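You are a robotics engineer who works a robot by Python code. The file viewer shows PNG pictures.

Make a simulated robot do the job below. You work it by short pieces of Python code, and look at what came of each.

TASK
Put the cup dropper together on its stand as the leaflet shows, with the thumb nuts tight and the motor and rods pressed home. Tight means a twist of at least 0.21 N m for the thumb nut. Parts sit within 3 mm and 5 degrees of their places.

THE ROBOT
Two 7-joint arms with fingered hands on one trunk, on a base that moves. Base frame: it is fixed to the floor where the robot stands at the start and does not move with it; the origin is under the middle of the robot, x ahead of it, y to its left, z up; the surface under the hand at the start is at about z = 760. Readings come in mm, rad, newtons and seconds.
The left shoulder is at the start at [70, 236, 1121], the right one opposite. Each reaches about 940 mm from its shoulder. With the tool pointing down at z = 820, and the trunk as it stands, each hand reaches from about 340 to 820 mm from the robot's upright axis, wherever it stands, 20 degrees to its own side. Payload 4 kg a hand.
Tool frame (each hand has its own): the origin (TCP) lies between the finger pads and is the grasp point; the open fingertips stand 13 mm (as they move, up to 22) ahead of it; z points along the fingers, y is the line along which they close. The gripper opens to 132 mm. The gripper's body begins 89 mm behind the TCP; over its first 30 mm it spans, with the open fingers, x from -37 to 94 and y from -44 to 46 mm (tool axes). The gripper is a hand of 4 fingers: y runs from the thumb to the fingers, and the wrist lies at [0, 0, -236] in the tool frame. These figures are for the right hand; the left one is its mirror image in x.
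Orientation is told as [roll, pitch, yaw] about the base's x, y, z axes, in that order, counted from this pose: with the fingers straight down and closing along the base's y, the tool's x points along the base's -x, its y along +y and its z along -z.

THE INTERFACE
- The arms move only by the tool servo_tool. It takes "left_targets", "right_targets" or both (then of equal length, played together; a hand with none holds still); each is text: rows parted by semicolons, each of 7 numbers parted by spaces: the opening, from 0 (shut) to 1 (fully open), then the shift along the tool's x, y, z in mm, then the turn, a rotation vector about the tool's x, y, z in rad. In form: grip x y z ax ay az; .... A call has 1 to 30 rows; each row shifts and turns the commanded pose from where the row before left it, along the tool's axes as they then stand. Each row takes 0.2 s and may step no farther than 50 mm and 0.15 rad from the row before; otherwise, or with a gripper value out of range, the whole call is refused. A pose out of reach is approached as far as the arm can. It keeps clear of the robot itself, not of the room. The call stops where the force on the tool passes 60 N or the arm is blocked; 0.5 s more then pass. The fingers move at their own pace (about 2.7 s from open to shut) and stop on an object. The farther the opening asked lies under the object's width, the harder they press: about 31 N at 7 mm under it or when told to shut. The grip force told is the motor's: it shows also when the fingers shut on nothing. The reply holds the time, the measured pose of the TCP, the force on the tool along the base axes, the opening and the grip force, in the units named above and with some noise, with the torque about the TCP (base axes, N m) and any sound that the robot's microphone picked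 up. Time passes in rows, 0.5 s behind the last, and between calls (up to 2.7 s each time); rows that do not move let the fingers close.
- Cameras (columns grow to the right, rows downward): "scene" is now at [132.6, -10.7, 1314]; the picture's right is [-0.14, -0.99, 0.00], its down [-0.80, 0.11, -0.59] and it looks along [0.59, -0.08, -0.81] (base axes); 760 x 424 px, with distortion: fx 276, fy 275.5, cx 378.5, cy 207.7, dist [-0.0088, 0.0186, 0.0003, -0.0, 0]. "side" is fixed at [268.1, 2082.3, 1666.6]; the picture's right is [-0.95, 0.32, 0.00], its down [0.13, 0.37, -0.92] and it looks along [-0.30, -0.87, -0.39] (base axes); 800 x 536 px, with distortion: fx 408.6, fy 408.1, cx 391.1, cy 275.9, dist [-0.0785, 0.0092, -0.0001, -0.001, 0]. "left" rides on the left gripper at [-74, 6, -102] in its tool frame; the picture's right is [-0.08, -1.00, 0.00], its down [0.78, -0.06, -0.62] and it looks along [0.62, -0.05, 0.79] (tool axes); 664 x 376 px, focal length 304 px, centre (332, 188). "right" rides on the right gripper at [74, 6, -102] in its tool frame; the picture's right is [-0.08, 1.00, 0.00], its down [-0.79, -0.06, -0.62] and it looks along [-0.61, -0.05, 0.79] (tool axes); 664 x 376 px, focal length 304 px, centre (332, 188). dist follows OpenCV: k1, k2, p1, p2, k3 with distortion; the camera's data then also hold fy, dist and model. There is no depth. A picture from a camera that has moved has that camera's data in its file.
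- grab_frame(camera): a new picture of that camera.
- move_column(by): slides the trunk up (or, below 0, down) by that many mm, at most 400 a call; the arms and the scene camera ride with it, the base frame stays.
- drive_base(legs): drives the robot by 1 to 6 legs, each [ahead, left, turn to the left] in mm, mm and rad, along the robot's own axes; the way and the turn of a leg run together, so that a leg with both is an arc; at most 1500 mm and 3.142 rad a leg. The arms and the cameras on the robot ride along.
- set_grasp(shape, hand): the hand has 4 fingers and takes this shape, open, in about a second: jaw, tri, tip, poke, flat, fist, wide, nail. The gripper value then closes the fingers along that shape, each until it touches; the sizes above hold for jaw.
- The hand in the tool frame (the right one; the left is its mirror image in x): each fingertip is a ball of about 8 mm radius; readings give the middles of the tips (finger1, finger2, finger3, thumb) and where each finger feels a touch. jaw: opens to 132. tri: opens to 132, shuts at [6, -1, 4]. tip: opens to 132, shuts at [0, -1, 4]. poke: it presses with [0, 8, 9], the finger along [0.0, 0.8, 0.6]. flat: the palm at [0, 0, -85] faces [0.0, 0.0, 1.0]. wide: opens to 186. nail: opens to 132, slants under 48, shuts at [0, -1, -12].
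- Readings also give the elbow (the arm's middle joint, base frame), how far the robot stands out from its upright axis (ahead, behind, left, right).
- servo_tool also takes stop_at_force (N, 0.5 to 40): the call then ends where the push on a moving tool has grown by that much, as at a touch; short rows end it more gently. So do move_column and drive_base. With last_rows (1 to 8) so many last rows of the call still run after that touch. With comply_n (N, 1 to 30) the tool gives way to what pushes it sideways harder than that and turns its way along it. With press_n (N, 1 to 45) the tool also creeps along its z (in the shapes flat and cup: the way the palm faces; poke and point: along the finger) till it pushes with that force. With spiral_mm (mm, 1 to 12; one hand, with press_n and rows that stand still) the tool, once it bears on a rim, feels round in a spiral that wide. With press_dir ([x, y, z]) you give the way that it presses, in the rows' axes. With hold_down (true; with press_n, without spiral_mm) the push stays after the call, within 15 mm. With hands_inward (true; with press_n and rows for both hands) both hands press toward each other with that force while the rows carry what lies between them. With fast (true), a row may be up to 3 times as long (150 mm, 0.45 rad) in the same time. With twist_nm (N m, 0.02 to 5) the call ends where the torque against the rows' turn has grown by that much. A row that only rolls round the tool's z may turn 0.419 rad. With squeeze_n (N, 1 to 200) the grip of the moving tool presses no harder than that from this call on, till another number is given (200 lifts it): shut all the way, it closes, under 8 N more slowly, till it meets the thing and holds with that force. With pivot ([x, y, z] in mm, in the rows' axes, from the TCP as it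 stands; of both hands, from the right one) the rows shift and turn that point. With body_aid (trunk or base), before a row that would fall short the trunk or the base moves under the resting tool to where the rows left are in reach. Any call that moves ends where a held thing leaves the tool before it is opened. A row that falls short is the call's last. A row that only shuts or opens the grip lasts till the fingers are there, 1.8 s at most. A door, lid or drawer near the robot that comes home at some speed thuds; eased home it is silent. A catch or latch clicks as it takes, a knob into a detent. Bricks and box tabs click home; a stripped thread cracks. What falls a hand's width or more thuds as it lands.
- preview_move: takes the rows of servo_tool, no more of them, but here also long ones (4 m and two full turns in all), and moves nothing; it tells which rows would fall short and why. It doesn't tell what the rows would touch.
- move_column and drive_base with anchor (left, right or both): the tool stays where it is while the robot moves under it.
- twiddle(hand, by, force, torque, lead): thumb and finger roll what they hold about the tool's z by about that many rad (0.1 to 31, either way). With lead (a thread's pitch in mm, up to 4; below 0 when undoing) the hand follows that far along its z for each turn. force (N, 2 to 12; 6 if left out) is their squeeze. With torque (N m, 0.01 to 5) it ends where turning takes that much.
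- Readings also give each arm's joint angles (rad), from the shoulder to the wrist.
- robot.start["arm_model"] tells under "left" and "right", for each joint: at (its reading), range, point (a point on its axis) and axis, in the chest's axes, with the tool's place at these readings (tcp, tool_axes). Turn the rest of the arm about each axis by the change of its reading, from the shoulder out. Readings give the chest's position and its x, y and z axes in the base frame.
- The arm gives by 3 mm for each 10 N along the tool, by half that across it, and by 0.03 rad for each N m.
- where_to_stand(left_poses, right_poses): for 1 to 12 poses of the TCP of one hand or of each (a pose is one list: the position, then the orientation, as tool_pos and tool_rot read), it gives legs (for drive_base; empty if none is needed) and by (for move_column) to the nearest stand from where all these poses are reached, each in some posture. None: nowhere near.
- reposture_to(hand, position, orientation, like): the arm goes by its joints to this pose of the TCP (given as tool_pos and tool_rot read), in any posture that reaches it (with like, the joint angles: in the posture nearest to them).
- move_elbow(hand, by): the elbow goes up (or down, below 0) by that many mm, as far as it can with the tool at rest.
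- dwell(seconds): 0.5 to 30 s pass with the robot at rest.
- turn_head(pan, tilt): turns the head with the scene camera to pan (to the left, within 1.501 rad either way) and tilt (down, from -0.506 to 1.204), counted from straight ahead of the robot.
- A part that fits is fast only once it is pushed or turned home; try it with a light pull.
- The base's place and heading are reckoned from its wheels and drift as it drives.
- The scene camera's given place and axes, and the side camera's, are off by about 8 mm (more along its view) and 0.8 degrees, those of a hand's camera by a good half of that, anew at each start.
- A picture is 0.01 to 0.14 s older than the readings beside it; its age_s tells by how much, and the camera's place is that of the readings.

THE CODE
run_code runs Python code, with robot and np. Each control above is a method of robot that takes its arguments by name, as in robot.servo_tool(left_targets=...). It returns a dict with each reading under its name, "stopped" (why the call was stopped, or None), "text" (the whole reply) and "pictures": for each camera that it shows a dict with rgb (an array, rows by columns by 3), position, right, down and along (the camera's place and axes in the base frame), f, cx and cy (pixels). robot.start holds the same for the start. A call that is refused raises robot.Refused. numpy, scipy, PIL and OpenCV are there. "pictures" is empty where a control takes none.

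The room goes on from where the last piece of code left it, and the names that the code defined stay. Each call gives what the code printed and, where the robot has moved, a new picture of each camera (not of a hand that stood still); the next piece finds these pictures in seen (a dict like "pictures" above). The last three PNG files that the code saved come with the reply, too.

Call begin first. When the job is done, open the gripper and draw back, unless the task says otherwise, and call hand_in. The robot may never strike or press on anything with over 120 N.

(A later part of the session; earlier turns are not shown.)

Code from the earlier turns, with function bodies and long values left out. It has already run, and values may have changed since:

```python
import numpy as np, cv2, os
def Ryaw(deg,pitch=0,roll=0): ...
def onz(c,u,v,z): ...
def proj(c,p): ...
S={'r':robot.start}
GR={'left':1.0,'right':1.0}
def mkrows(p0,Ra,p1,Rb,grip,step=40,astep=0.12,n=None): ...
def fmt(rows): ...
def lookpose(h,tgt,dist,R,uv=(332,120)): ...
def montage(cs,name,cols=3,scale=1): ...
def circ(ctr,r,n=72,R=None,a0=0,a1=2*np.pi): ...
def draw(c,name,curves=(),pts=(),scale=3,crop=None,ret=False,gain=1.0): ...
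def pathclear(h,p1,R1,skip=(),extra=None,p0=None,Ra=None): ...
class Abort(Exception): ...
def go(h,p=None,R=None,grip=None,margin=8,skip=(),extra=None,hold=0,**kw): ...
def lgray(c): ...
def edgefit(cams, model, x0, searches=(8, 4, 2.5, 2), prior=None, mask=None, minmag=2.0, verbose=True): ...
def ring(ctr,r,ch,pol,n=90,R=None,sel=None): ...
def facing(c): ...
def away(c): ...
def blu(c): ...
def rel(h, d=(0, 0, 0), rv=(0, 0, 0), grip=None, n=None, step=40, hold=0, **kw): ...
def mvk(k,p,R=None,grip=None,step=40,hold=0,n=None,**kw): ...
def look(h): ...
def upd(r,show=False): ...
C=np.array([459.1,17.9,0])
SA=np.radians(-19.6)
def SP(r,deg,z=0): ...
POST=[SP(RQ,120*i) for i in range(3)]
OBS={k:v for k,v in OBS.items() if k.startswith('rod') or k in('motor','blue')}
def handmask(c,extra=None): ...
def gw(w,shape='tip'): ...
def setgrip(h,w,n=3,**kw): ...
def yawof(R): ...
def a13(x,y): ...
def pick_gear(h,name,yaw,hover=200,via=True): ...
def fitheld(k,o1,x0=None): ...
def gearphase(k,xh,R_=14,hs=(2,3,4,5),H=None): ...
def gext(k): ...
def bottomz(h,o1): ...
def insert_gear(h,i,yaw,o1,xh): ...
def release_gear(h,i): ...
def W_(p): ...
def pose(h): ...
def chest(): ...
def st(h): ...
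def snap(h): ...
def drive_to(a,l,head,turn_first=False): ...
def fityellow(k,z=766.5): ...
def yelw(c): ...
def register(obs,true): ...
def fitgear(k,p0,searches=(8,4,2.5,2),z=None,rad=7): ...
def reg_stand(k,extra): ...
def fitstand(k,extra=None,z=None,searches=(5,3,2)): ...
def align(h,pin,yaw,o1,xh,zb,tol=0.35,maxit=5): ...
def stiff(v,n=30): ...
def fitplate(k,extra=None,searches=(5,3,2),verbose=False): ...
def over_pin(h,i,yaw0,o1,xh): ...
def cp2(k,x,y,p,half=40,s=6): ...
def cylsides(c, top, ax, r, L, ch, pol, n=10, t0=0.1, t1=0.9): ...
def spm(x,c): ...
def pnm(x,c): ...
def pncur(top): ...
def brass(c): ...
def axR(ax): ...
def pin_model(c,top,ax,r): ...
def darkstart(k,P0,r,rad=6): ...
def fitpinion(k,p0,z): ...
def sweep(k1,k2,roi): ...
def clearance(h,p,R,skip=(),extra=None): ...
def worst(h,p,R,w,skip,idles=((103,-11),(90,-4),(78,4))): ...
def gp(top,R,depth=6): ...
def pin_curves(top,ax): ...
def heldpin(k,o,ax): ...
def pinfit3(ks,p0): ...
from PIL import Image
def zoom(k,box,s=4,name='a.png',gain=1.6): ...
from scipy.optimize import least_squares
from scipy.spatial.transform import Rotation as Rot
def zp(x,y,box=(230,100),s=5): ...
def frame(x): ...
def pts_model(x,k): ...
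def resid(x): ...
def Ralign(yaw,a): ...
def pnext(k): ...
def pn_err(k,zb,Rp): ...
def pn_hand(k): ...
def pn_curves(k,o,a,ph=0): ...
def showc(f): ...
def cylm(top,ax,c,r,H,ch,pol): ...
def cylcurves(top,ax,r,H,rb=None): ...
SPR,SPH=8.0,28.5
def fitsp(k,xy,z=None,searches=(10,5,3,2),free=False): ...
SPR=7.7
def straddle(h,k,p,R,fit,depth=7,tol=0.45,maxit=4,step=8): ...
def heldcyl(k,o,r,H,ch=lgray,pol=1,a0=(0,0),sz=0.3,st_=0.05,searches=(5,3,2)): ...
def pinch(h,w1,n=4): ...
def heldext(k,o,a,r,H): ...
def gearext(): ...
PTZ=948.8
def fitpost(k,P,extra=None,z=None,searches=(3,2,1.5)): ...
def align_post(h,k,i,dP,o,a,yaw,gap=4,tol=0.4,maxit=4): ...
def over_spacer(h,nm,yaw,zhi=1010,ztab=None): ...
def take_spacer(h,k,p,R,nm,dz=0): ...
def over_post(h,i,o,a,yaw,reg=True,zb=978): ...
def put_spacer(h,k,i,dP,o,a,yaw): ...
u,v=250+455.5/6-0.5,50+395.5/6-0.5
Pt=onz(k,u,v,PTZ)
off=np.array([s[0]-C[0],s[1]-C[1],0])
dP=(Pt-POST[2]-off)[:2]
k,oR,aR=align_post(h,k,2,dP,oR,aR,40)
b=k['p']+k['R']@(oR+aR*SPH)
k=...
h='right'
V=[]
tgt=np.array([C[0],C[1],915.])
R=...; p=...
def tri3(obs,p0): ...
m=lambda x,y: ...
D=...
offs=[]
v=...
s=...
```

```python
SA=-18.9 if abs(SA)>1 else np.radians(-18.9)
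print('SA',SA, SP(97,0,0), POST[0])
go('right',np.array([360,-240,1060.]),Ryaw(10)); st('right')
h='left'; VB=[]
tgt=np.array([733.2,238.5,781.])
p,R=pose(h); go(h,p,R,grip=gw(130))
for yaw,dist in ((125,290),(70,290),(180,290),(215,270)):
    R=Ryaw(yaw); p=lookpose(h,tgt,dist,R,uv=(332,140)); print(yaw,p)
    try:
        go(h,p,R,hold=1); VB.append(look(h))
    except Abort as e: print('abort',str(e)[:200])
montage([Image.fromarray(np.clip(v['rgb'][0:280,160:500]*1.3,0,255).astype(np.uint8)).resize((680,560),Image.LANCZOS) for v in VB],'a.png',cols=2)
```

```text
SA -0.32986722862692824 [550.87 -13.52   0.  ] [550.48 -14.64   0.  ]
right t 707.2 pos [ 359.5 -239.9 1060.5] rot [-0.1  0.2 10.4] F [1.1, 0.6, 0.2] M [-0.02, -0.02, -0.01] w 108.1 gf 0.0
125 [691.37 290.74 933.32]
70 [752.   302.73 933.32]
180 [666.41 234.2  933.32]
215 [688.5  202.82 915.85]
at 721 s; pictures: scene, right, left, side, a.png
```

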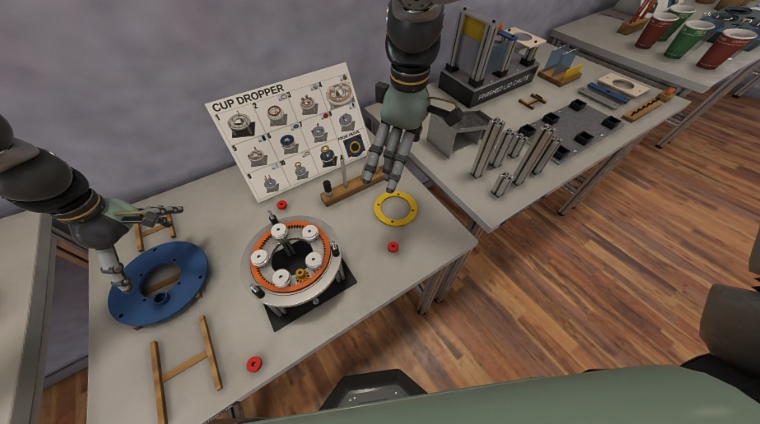

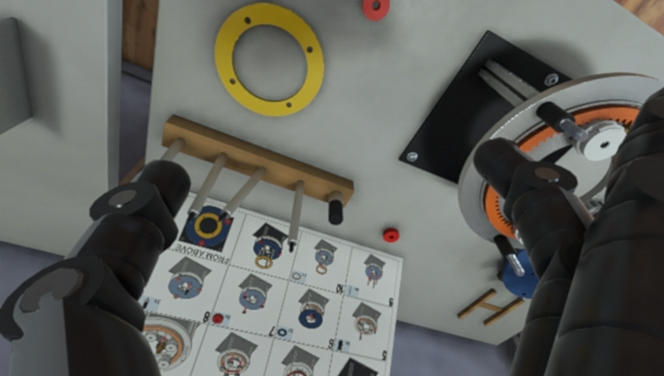

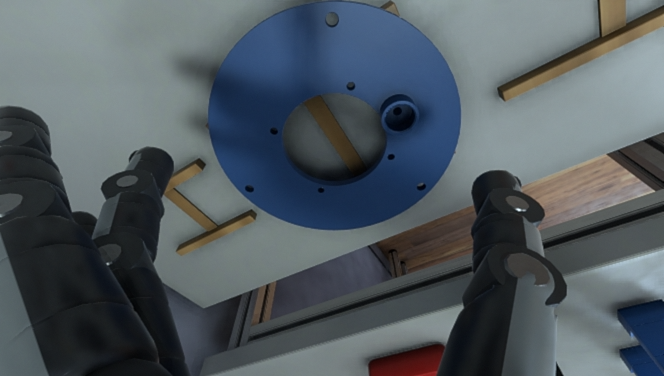

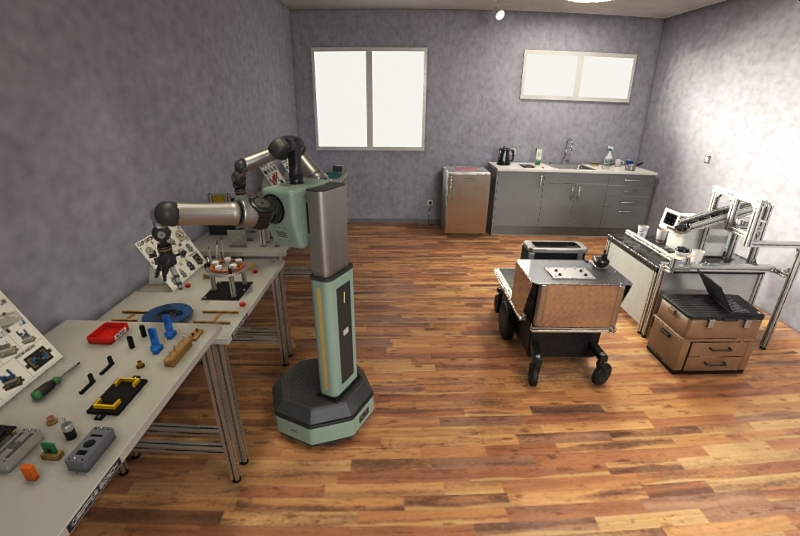

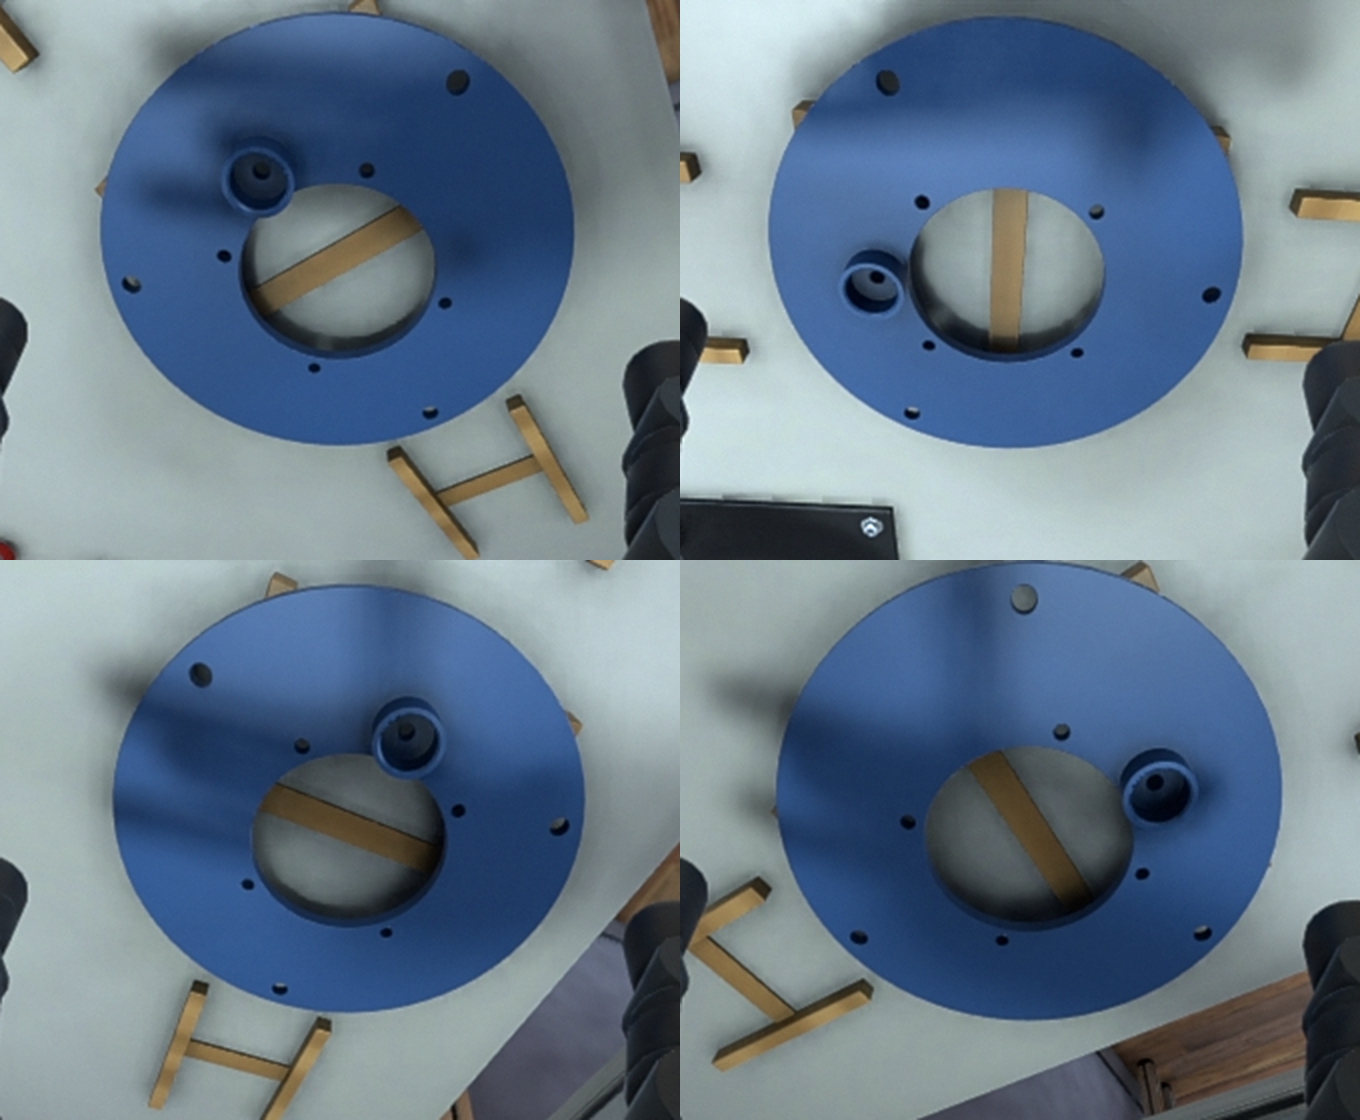

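```python
PH_=[[(457,81),(131,284),(430,412)],[(208,81),(232,412),(531,294)],[(201,114),(559,266),(280,428)],[(344,38),(179,377),(522,372)]]
RH_=[[(367,170),(224,256),(314,368),(445,302)],[(242,202),(417,211),(397,352),(249,345)],[(302,186),(458,250),(386,372),(248,324)],[(382,172),(228,262),(322,380),(462,314)]]
ST_=[(258,182),(193,288),(409,184),(480,232)]; SH_=[(262,170),(197,277),(406,172),(475,222)]
def pol(c,r,a,z): return np.array([c[0]+r*np.cos(a),c[1]+r*np.sin(a),z])
def res(x):
    cx,cy,an,z,Rp_,Rr,Rs,hs,zs=x[:9]; out=[]
    for j,v in enumerate(VB):
        o_=np.array([*x[9+2*j:11+2*j],0])
        for pts,Rr_,angs in ((PH_[j],Rp_,(0,120,240)),(RH_[j],Rr,(45,135,225,315))):
            U=np.array([proj(v,pol((cx,cy),Rr_,an+np.radians(a),z)+o_) for a in angs])
            for u in pts:
                d=U-np.array(m(*u)); out+=list(d[np.argmin((d**2).sum(1))])
        out+=list(proj(v,pol((cx,cy),Rs,an+np.pi,z+hs)+o_)-m(*ST_[j]))+list(proj(v,pol((cx,cy),Rs,an+np.pi,z+zs)+o_)-m(*SH_[j]))
    return np.array(out+list(x[9:]/0.7*0.5))
s=least_squares(res,[733.2,238.5,np.radians(-20),781,97,53,60,14,0]+[0]*8); x=s.x
print(np.round(x,2),np.degrees(x[2]),np.sqrt(np.mean(s.fun**2)))
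```

```text
[730.65 242.39  -0.33 782.74  97.14  53.07  59.94  11.55   0.14  -0.77   0.02   0.43  -0.06   0.51  -0.16  -0.18   0.2 ] -18.981400540567147 0.30090657852036373
at 721 s; pictures: none, as the robot has not moved
```

```python
BC=x[:2].copy(); BA=x[2]; BZ=x[3]
def toB(p): 
    d=p[:2]-BC; return np.round([d[0]*np.cos(BA)+d[1]*np.sin(BA),-d[0]*np.sin(BA)+d[1]*np.cos(BA),p[2]],1)
def fromB(a,l,z): return np.array([BC[0]+a*np.cos(BA)-l*np.sin(BA),BC[1]+a*np.sin(BA)+l*np.cos(BA),z])
for j,pts in ((0,[(363,2),(378,8),(352,5),(97,188),(262,288),(275,312),(400,207),(420,228)]),(1,[(113,112),(122,102),(546,130),(549,148),(314,192),(347,192),(310,345),(339,345)]),(2,[(275,15),(295,22),(580,165),(280,224),(262,248),(440,288),(430,312)]),(3,[(465,2),(478,25),(290,208),(322,192),(385,342),(412,330)])):
    for u in pts:
        print(j,u,toB(onz(VB[j],*m(*u),774.7)),toB(onz(VB[j],*m(*u),765)))
def blue_model(x,c):
    t=np.array([x[0],x[1],x[2]]); b=t-[0,0,x[5]]
    return [ring(t,x[3],blu,-1,120,sel=away(c)),ring(b,x[3],blu,-1,120,sel=facing(c)),ring(t,x[4],blu,1,72,sel=facing(c)),ring(b,x[4],blu,1,72,sel=away(c))]
print(edgefit(VB,blue_model,[*BC,BZ,108,46,8],(4,3,2),mask=handmask))
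```

```text
0 (363, 2) [-89.9  66.1 774.7] [-88.9  65.8 765. ]
0 (378, 8) [-85.4  69.9 774.7] [-84.2  69.7 765. ]
0 (352, 5) [-91.2  62.2 774.7] [-90.2  61.7 765. ]
0 (97, 188) [-90.4 -68.7 774.7] [-89.4 -74.1 765. ]
0 (262, 288) [-12.2 -36.6 774.7] [ -8.2 -40.8 765. ]
0 (275, 312) [  2.4 -39.2 774.7] [  6.9 -43.5 765. ]
0 (400, 207) [-13.5  40.5 774.7] [ -9.6  39.2 765. ]
0 (420, 228) [  0.2  43.6 774.7] [  4.6  42.4 765. ]
1 (113, 112) [-88.5  68.7 774.7] [-91.9  65.9 765. ]
1 (122, 102) [-84.3  72.7 774.7] [-87.5  70.1 765. ]
1 (546, 130) [ 87.4  72.  774.7] [ 90.6  69.4 765. ]
1 (549, 148) [ 90.5  64.9 774.7] [ 93.9  62.  765. ]
1 (314, 192) [ -6.8  40.3 774.7] [ -7.1  36.5 765. ]
1 (347, 192) [  7.6  41.1 774.7] [  7.8  37.4 765. ]
1 (310, 345) [ -6.6 -41.4 774.7] [ -6.9 -48.3 765. ]
1 (339, 345) [  8.4 -40.5 774.7] [  8.7 -47.4 765. ]
2 (275, 15) [-90.1 -68.9 774.7] [-88.6 -69.3 765. ]
2 (295, 22) [-90.9 -61.4 774.7] [-89.4 -61.5 765. ]
2 (580, 165) [-88.9  68.4 774.7] [-87.4  73.1 765. ]
2 (280, 224) [-13.6 -39.8 774.7] [ -9.3 -39.1 765. ]
2 (262, 248) [  0.8 -43.6 774.7] [  5.7 -43.  765. ]
2 (440, 288) [-13.1  42.4 774.7] [ -8.8  46.2 765. ]
2 (430, 312) [  0.8  44.4 774.7] [  5.7  48.3 765. ]
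3 (465, 2) [-89.3 -71.1 774.7] [-90.1 -69.3 765. ]
3 (478, 25) [-90.3 -62.4 774.7] [-91.2 -60.3 765. ]
3 (290, 208) [  3.6 -41.  774.7] [  6.5 -38.1 765. ]
3 (322, 192) [-11.5 -39.9 774.7] [ -9.2 -36.9 765. ]
3 (385, 342) [  2.4  39.  774.7] [  5.2  45.1 765. ]
3 (412, 330) [-12.1  39.5 774.7] [ -9.8  45.7 765. ]
  n/med [(192, 0.39), (188, 0.21), (190, 0.19), (183, 0.21)]
[730.8  242.17 782.4  107.63  45.85   7.94]
at 721 s; pictures: none, as the robot has not moved
```

```python
h='left'
BZ=782.5
upd(robot.set_grasp(shape='jaw',hand='left')); GR['left']=1.0
print(S['r']['left_fingertips'],S['r']['left_gripper_width'])
TH=np.radians(255); yawB=np.degrees(TH+BA)-90; Rb=Ryaw(yawB)
pg=pol(BC,76.8,TH+BA,BZ-1.0); print(yawB,pg)
go(h,pg+[0,0,130],Rb,grip=gw(86),hold=2)
go(h,pg+[0,0,45],Rb,hold=1,skip=('blue',)); st(h)
k=look(h); print(k['tips'])
def blue_curves(c,an,z,R=None):
    R=np.eye(3) if R is None else R
    W=lambda r,a,dz=0:np.array([c[0],c[1],z])+R@np.array([r*np.cos(an+a),r*np.sin(an+a),dz])
    t=W(0,0)
    cv=[(circ(t,107.7,R=R),0),(circ(t,45.9,R=R),0),(circ(W(0,0,-8),45.9,R=R),1)]
    cv+=[(circ(W(97.1,np.radians(a)),4.6,R=R),2) for a in (0,120,240)]+[(circ(W(53,np.radians(a)),3.2,R=R),2) for a in (45,135,225,315)]+[(circ(W(60,np.pi,11.7),14.5,R=R),1)]
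    return cv
draw(k,'a.png',curves=blue_curves(BC,BA,BZ),scale=2,gain=1.3)
```

```text
[[-23.2, 75.0, 4.4], [0.3, 74.2, 5.2], [22.9, 77.4, 5.3], [0.6, -75.0, 3.9]] 131.7
146.01859945943286 [687.72 178.71 781.5 ]
left t 725.9 pos [688.6 177.4 827.3] rot [ -0.2   0.2 146. ] F [-0.7, -0.2, -0.3] M [0.07, 0.04, 0.0] w 86.2 gf 0.0
[[-22.8  51.4   4.9]
 [  0.1  51.7   4.4]
 [ 22.5  51.    6.1]
 [  0.5 -52.7   3.5]]
at 726 s; pictures: scene, left, side, a.png
```

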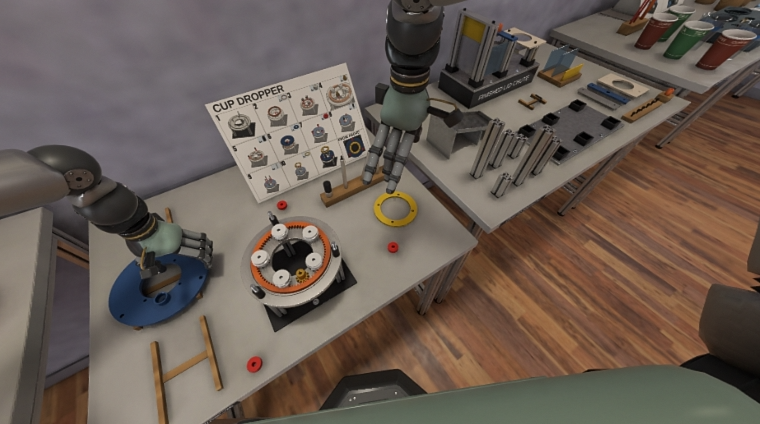

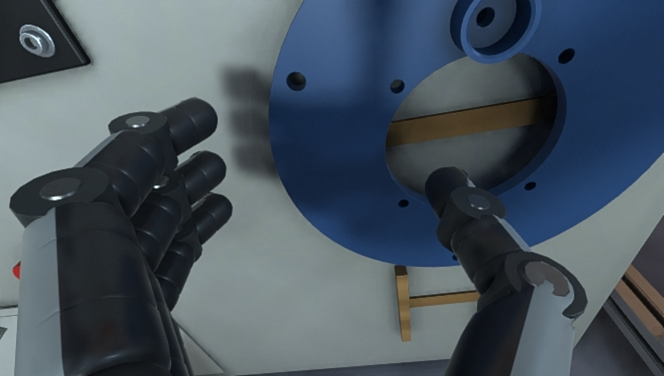

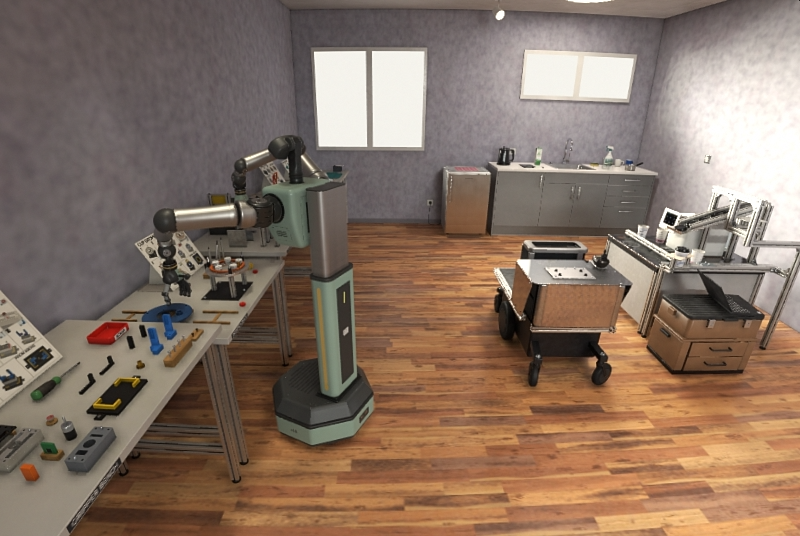

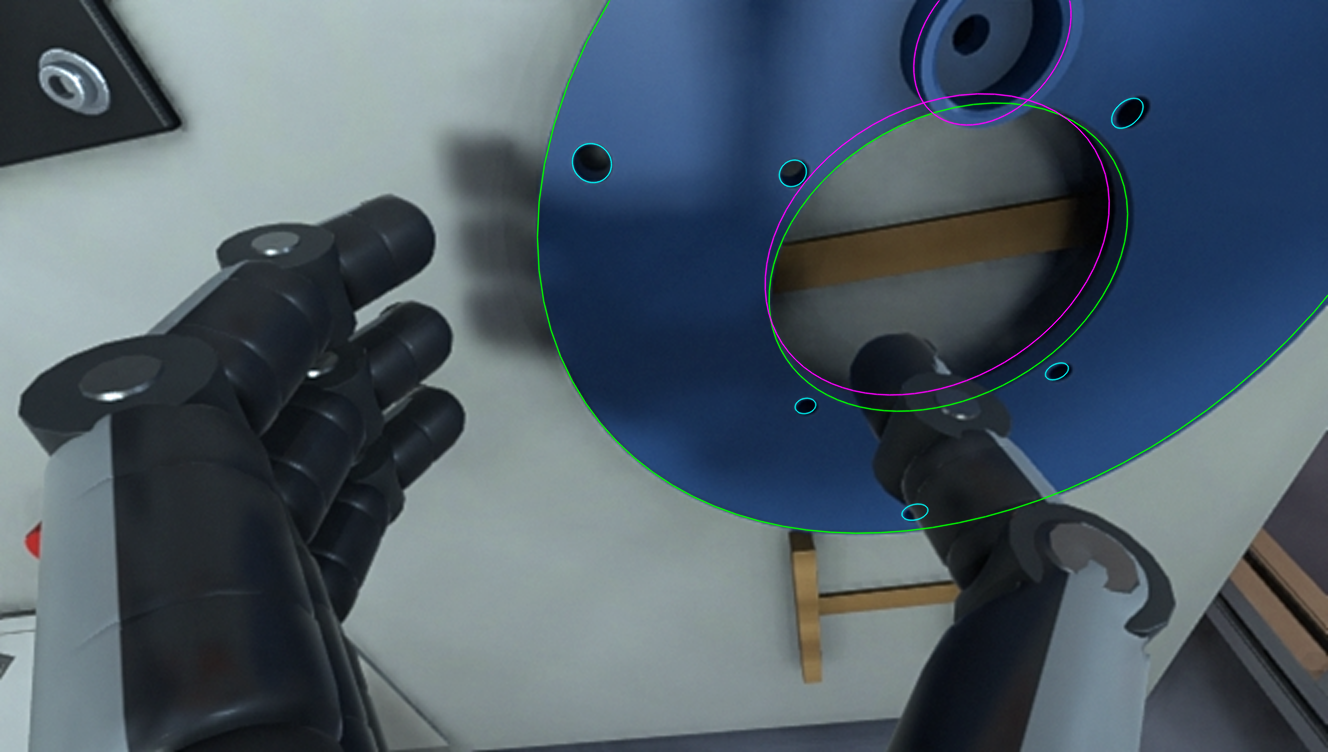

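```python
def plateR(x): return Rot.from_rotvec([x[4],x[5],0]).as_matrix()
def plate_model(x,c):
    R=plateR(x); t=x[:3]; an=x[3]
    W=lambda r,a,dz=0:t+R@np.array([r*np.cos(an+a),r*np.sin(an+a),dz])
    b=W(0,0,-8)
    L=[ring(t,107.7,blu,-1,120,R=R,sel=away(c)),ring(b,107.7,blu,-1,120,R=R,sel=facing(c)),ring(t,45.9,blu,1,72,R=R,sel=facing(c)),ring(b,45.9,blu,1,72,R=R,sel=away(c))]
    L+=[ring(W(97.1,np.radians(a)),4.6,lgray,1,24,R=R,sel=away(c)) for a in (0,120,240)]
    L+=[ring(W(53,np.radians(a)),3.2,lgray,1,20,R=R,sel=away(c)) for a in (45,135,225,315)]
    return L
def fitblue(cams,x0,extra=None,searches=(5,3,2),flat=False,verbose=False):
    x0=np.array(x0,float)
    def msk(c):
        R=plateR(x0); sk=x0[:3]+R@np.array([-60*np.cos(x0[3]),-60*np.sin(x0[3]),6])
        return handmask(c,[[*sk,17]]+(extra or []))
    pr=(lambda x:np.array([x[4]/1e-4,x[5]/1e-4])) if flat else None
    return edgefit(cams,plate_model,x0,searches,prior=pr,mask=msk,verbose=verbose)
xb=fitblue([k],[*BC,BZ,BA,0,0],verbose=True); print(xb,np.degrees(xb[3:]))
xb=fitblue([k],[*BC,BZ,BA,0,0],flat=True); print(xb,np.degrees(xb[3:]))
pg=pol(xb[:2],76.8,TH+xb[3],BZ-1.0)
mvk(k,pg,Rb,step=6,hold=1,stop_at_force=4); st(h)
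k=look(h); xb=fitblue([k],xb,flat=True); print(xb,np.degrees(xb[3:])); print('tool err',k['R'].T@(pol(xb[:2],76.8,TH+xb[3],xb[2]-1.0)-k['p']))
draw(k,'a.png',curves=blue_curves(xb[:2],xb[3],xb[2]),scale=2,gain=1.3)
```

```text
n/med [(167, 0.18)]
[730.35 242.76 783.37  -0.33   0.     0.  ] [-18.98   0.19   0.08]
[730.35 242.83 783.33  -0.33   0.     0.  ] [-18.99   0.     0.  ]
left t 728.6 pos [686.1 180.5 781.2] rot [ -0.2   0.2 146. ] F [0.6, -0.2, -0.3] M [0.01, 0.01, -0.04] w 86.2 gf 0.2
[730.93 242.27 782.87  -0.33   0.     0.  ] [-19.05   0.     0.  ]
tool err [ 2.08  0.4  -0.65]
at 729 s; pictures: scene, left, side, a.png
```

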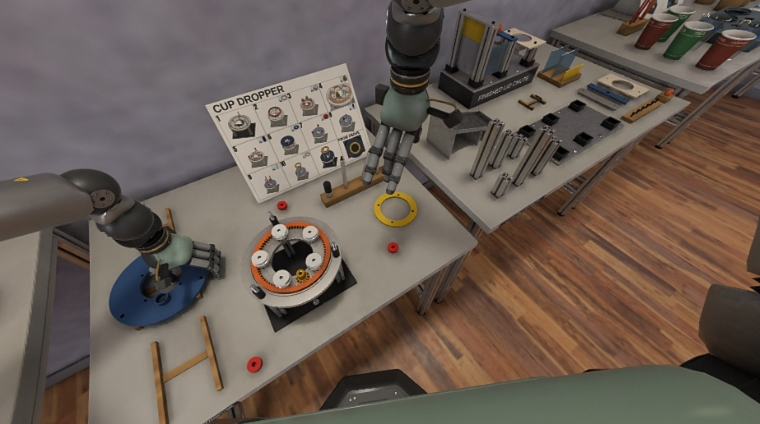

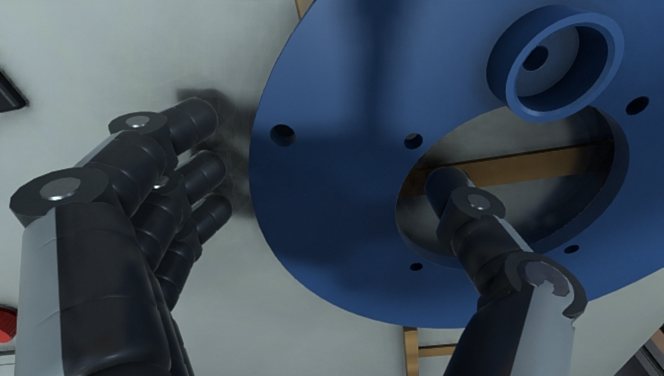

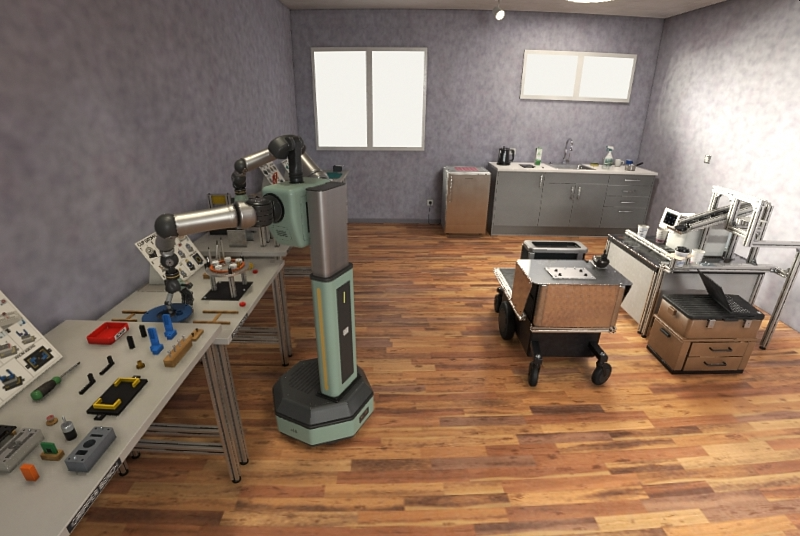

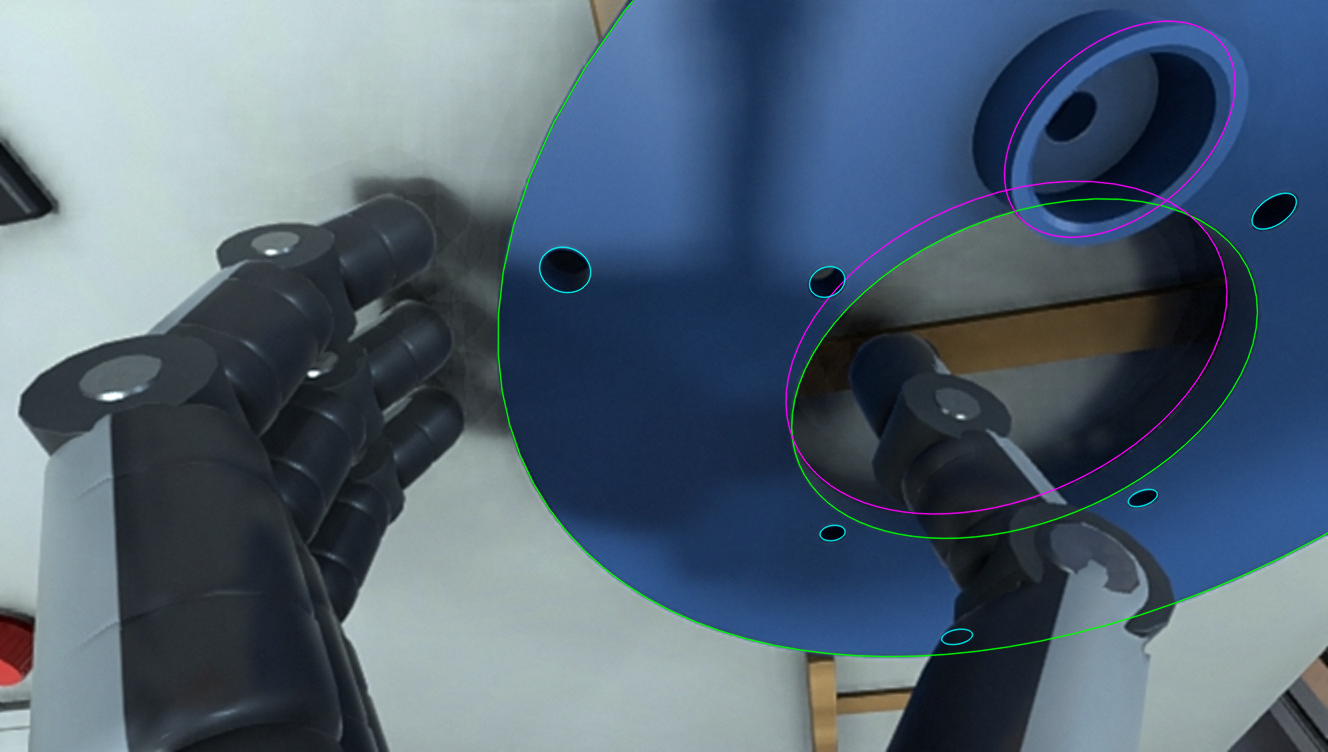

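```python
mvk(k,pol(xb[:2],77.3,TH+xb[3],xb[2]-1.2),Rb,hold=1)
setgrip(h,67,n=3,squeeze_n=25); setgrip(h,40,n=6,squeeze_n=25); st(h)
print(S['r']['left_fingertips'],S['r'].get('left_touch'))
k0=look(h); x0=fitblue([k0],xb); print(x0,np.degrees(x0[3:]))
rel(h,d=(0,0,8),n=4,hold=3); st(h); print(S['r'].get('left_mean force'))
print(S['r']['left_fingertips'],S['r'].get('left_touch'))
k=look(h); x1=fitblue([k],x0+[0,0,7,0,0,0],searches=(10,6,3,2),verbose=True); print(x1,np.degrees(x1[3:]))
draw(k,'a.png',curves=blue_curves(x1[:2],x1[3],x1[2],plateR(x1)),scale=2,gain=1.3)
```

```text
left t 733.6 pos [686.6 178.2 781.6] rot [  0.5  -0.1 146. ] F [-0.3, -0.4, 0.3] M [-0.06, 0.04, -0.03] w 53.5 gf 25.3
[[-23.3, 33.6, 5.2], [0.0, 36.1, 4.6], [23.0, 34.4, 5.6], [0.4, -35.7, 3.1]] [[-22.9, 29.8, 4.1], [0.1, 30.5, 4.5], [21.9, 28.4, 5.0], [-1.3, -30.6, 3.4]]
[729.47 241.53 783.46  -0.33   0.     0.  ] [-18.86   0.14   0.  ]
left t 735.8 pos [687.4 177.6 790.2] rot [  0.1  -0.2 146. ] F [-0.3, 0.8, -2.6] M [-0.14, 0.1, 0.01] w 53.5 gf 24.8
[-0.14, 0.07, -3.05]
[[-23.3, 33.6, 5.2], [0.0, 36.1, 4.6], [23.0, 34.4, 5.6], [0.4, -35.7, 3.1]] [[-22.2, 30.1, 5.6], [0.8, 30.4, 4.7], [22.4, 29.7, 4.9], [-0.2, -29.9, 2.6]]
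  n/med [(123, 0.14)]
[729.98 241.47 791.75  -0.32  -0.    -0.  ] [-18.6   -0.15  -0.04]
at 736 s; pictures: scene, left, side, a.png
```

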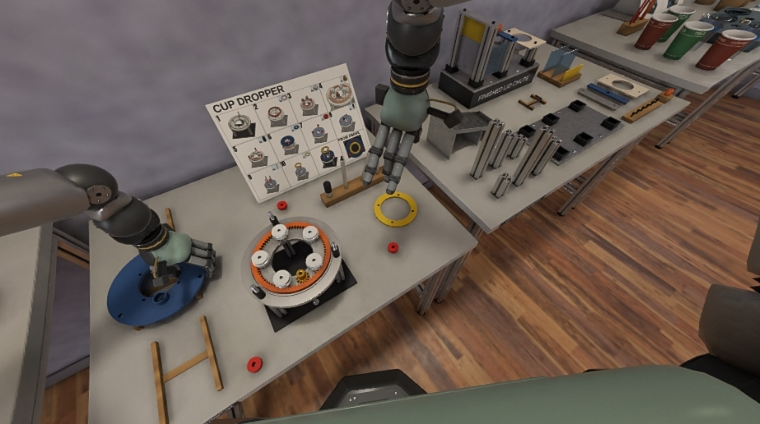

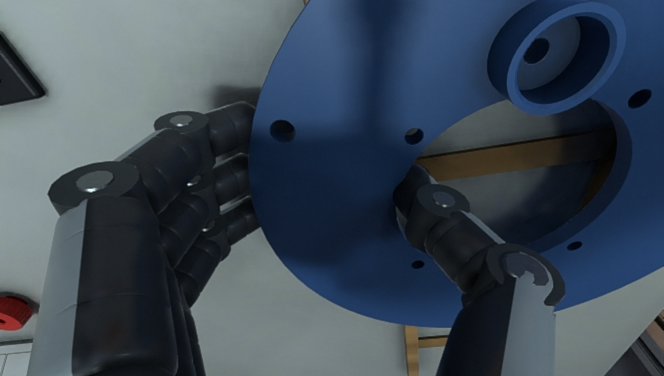

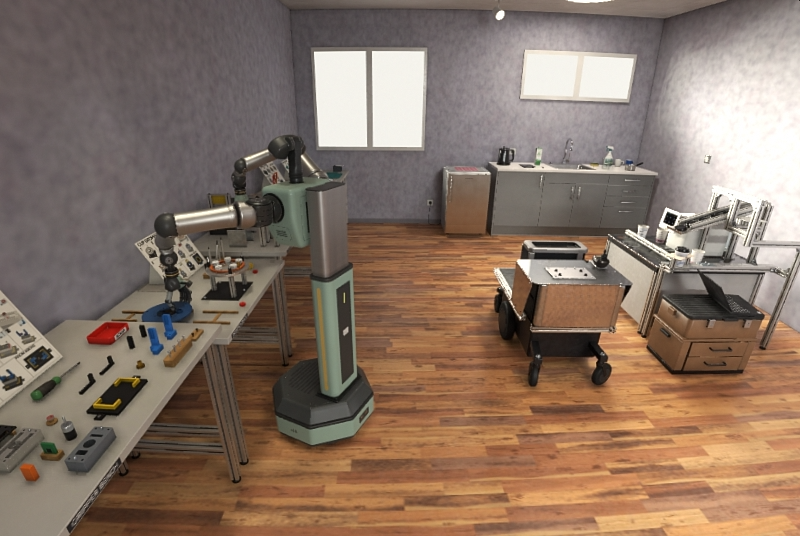

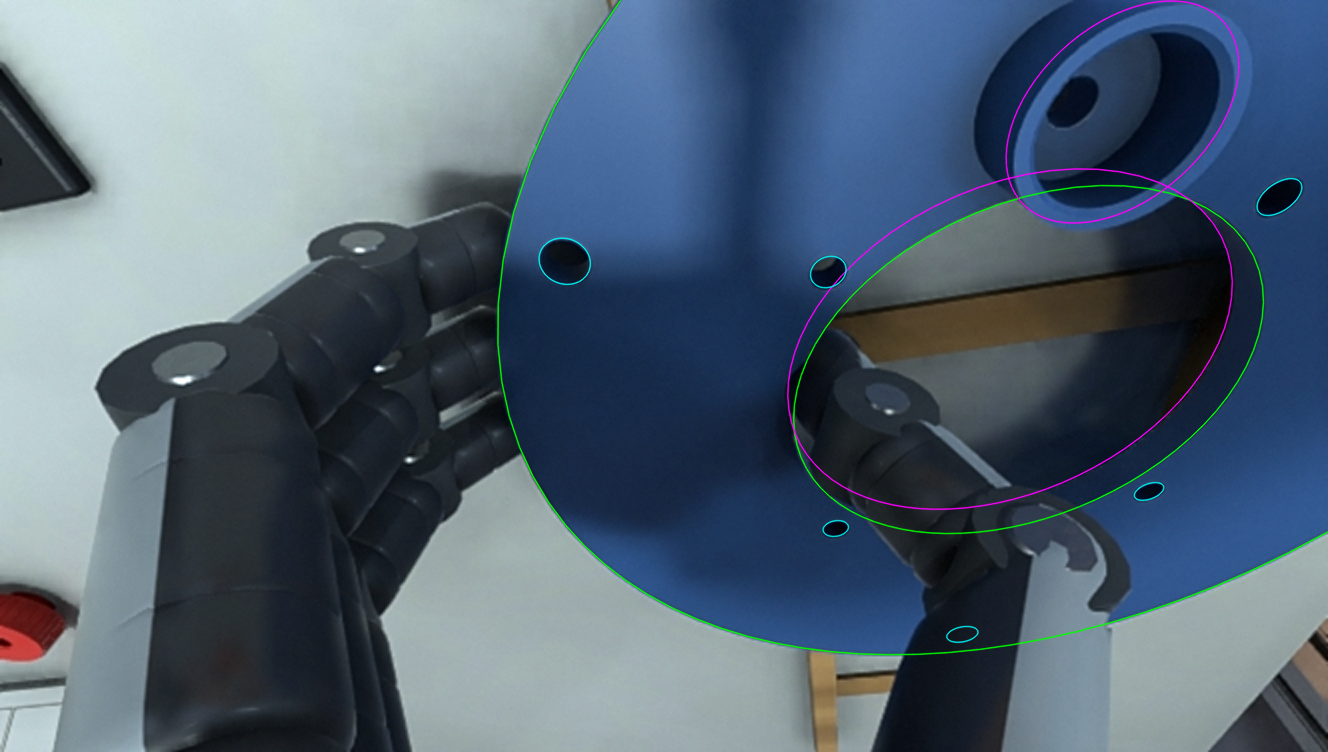

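```python
def Rz(a): return Rot.from_rotvec([0,0,a]).as_matrix()
def plate_in_hand(k,x): return k['R'].T@(x[:3]-k['p']), k['R'].T@plateR(x)@Rz(x[3])
def plate_x(p,R,Pc,PR):
    M=R@PR; n=M[:,2]; v=np.cross([0,0,1.],n); s=np.linalg.norm(v); rv=v/s*np.arcsin(s) if s>1e-9 else v
    Q=Rot.from_rotvec(rv).as_matrix().T@M
    return np.array([*(p+R@Pc),np.arctan2(Q[1,0],Q[0,0]),rv[0],rv[1]])
def tool_for_plate(c,an,Pc,PR):
    R=Rz(an)@PR.T; return np.array(c)-R@Pc,R
Pc,PR=plate_in_hand(k,x1); print(Pc)
OBS.pop('blue',None); OBS['trestle']=(BC.copy(),112,775)
go('right',np.array([330,-330,1070.]),Ryaw(10))
p,R=pose(h); go(h,np.array([p[0],p[1],990.]),R,skip=('trestle',),step=20); st(h)
pt,Rt=tool_for_plate([C[0],C[1],990],SA,Pc,PR)
go(h,pt,Rt,step=20,hold=2); st(h)
k=look(h); x1=fitblue([k],plate_x(k['p'],k['R'],Pc,PR),verbose=True); print(x1,np.degrees(x1[3:])); print(plate_in_hand(k,x1)[0])
s=fitstand(k,gearext()); print(s)
off=np.array([s[0]-C[0],s[1]-C[1],s[2]])
POST=[SP(97,a,0) for a in (0,120,240)]; PIN=[SP(60.1,a,0) for a in (0,72,144,216,288)]; PINP=SP(60.1,180,0)
cv=[(circ(np.array([C[0],C[1],894.])+off,108),1),(circ(np.array([C[0],C[1],894.])+off,46),1)]+[(circ(P+off+[0,0,PTZ],3),1) for P in POST]
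draw(k,'a.png',curves=blue_curves(x1[:2],x1[3],x1[2],plateR(x1))+cv,scale=2,gain=1.3)
```

```text
[  0.02 -76.45  -1.17]
left t 740.0 pos [687.7 179.3 988.5] rot [  0.   -0.2 146. ] F [0.3, -0.1, -2.8] M [-0.14, 0.13, 0.0] w 53.4 gf 24.8
left t 744.9 pos [416.3 -48.6 987.8] rot [ -0.1  -0.1 145.9] F [0.2, 0.3, -2.5] M [-0.16, 0.08, -0.01] w 53.4 gf 24.8
  n/med [(123, 0.26)]
[459.88  15.18 988.25  -0.32  -0.01   0.  ] [-18.39  -0.65   0.14]
[ -0.44 -76.75  -0.1 ]
[459.75  16.22   0.32]
at 745 s; pictures: scene, right, left, side, a.png
```

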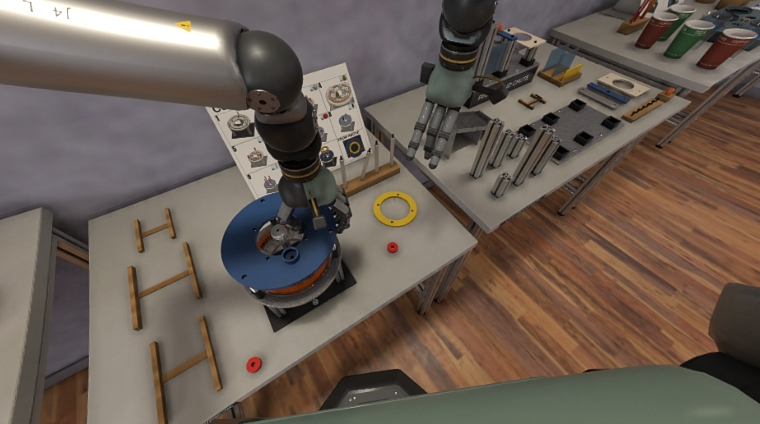

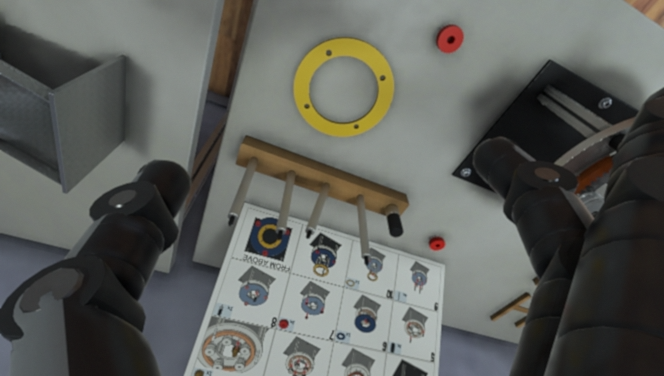

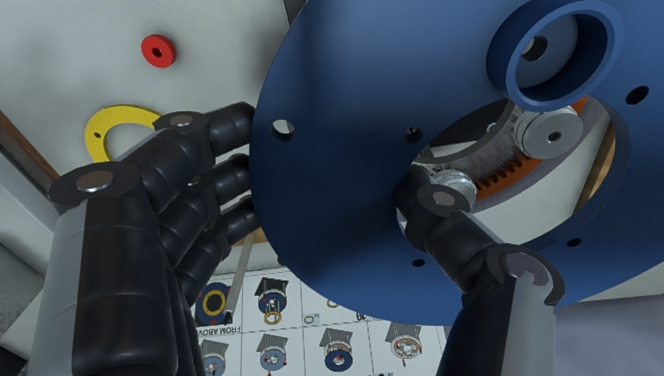

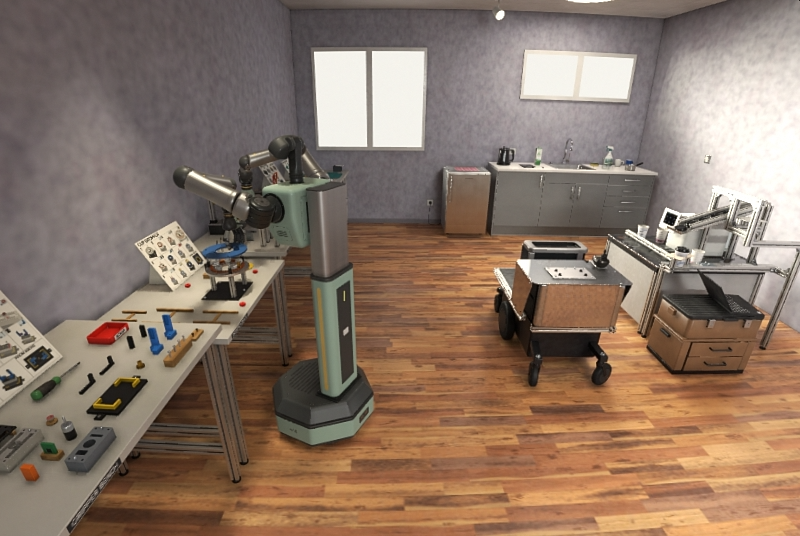

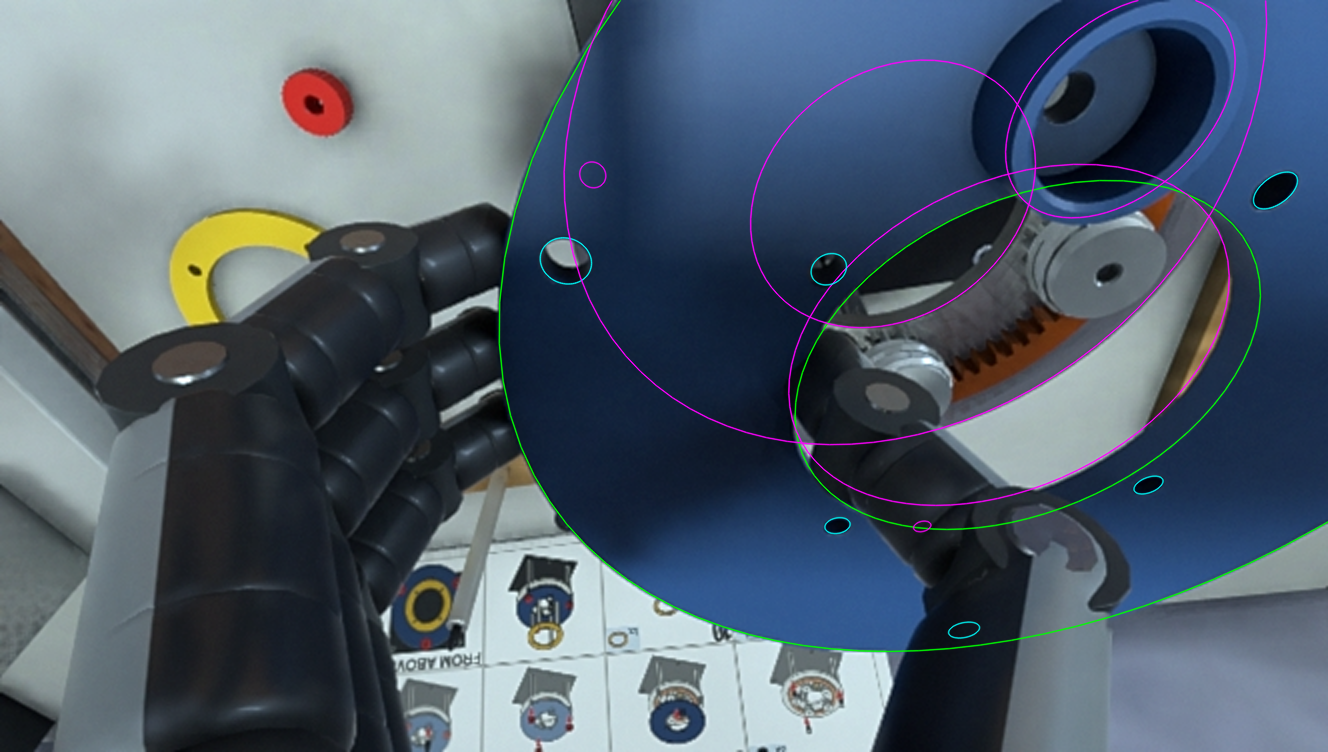

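```python
Pc,PR=plate_in_hand(k,x1)
pt,Rt=tool_for_plate([s[0],s[1],PTZ+8+12],SA,Pc,PR)
mvk(k,pt,Rt,step=6,hold=1,stop_at_force=3); st(h)
Rv=Ryaw(120,0); pv=np.array([565,-150,1000.])
print(pathclear('right',np.array([540,-260,1050.]),Ryaw(80)))
go('right',np.array([540,-260,1050.]),Ryaw(80)); go('right',pv,Rv,hold=1); st('right')
kr=look('right'); k=look(h)
x1=fitblue([k],plate_x(k['p'],k['R'],Pc,PR)); print(x1,np.degrees(x1[3:])); print(plate_in_hand(k,x1)[0])
cv=[(circ(np.array([C[0],C[1],894.]),108),1)]+[(circ(P+[0,0,PTZ],3),1) for P in POST]
draw(kr,'a.png',curves=blue_curves(x1[:2],x1[3],x1[2],plateR(x1))+cv,scale=2,gain=1.3)
```

```text
left t 746.7 pos [414.2 -45.5 968.2] rot [ -0.5  -0.5 145.5] F [0.5, 0.0, -2.4] M [-0.16, 0.09, 0.0] w 53.4 gf 25.0
(111.0, 'rbench')
Traceback (most recent call last):
  File "code134", line 6, in <module>
    go('right',np.array([540,-260,1050.]),Ryaw(80)); go('right',pv,Rv,hold=1); st('right')
    ~~^^^^^^^^^^^^^^^^^^^^^^^^^^^^^^^^^^^^^^^^^^^^^
  File "code20", line 43, in go
    if 'every row' not in t: raise Abort(t)
                             ^^^^^^^^^^^^^^
Abort: right hand would fall short: row 11 (row 11: joint 3 at its end (1 is at the shoulder); short by 10.0 mm and 0.052 rad; another posture of the arm reaches the last pose; with body_aid the robot looks for a place from which the rows are in reach)
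at 747 s; pictures: scene, left, side
```

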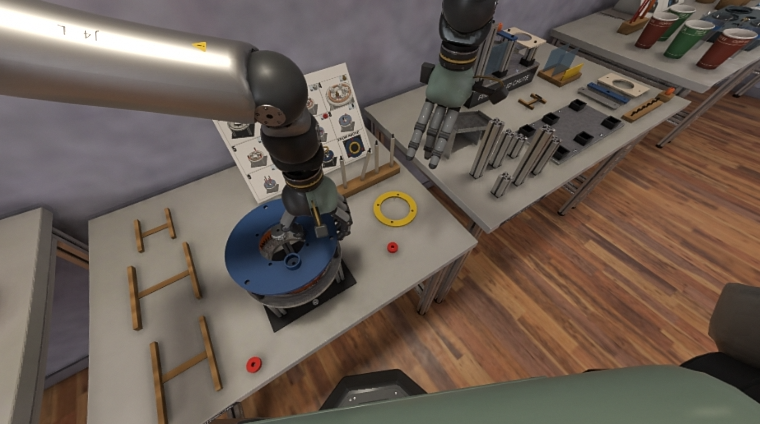

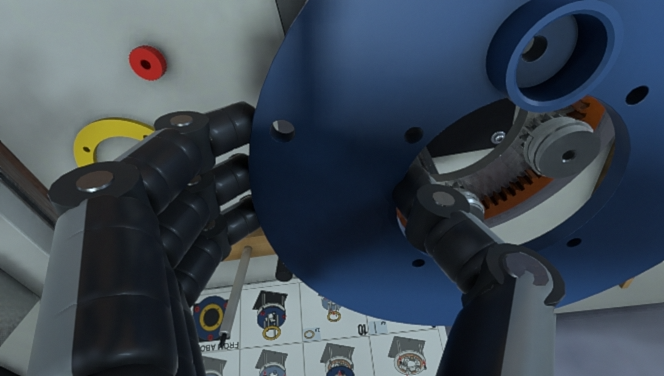

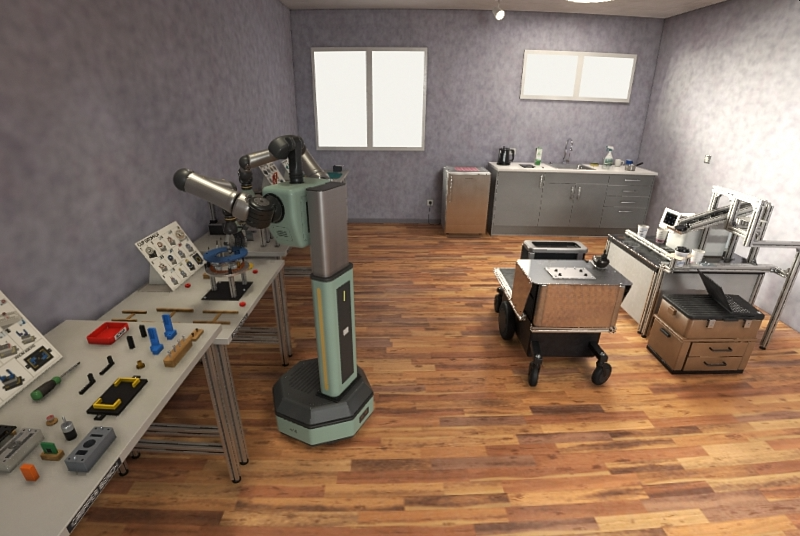

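```python
def canreach(h,way,verbose=False):
    p0,R0=pose(h); rows=[]
    for p,R in way:
        rows+=mkrows(p0,R0,np.array(p,float),R,GR[h],step=80,astep=0.25); p0,R0=np.array(p,float),R
    t=robot.preview_move(**{h+'_targets':fmt(rows[:30])})['text'].split('\n')[0]
    return ('OK' if 'every row' in t else t[:160])+(' (cut)' if len(rows)>30 else '')
print(S['r']['right_joint angles'])
for p,y in (((500,-190,1000),100),((520,-170,1000),110),((480,-200,1000),90),((540,-160,1000),120),((500,-200,1020),100)):
    print(p,y,canreach('right',[((420,-260,1040),Ryaw(50)),(p,Ryaw(y))]))
```

```text
[2.288, 0.429, -2.299, 1.588, -1.168, 0.623, 0.108]
(500, -190, 1000) 100 OK
(520, -170, 1000) 110 OK
(480, -200, 1000) 90 OK
(540, -160, 1000) 120 right hand would fall short: row 8 (row 8: the arm would meet the other arm; short by 6.0 mm and 0.052 rad; another posture of the arm reaches the last pose; wi
(500, -200, 1020) 100 OK
at 747 s; pictures: scene, side
```

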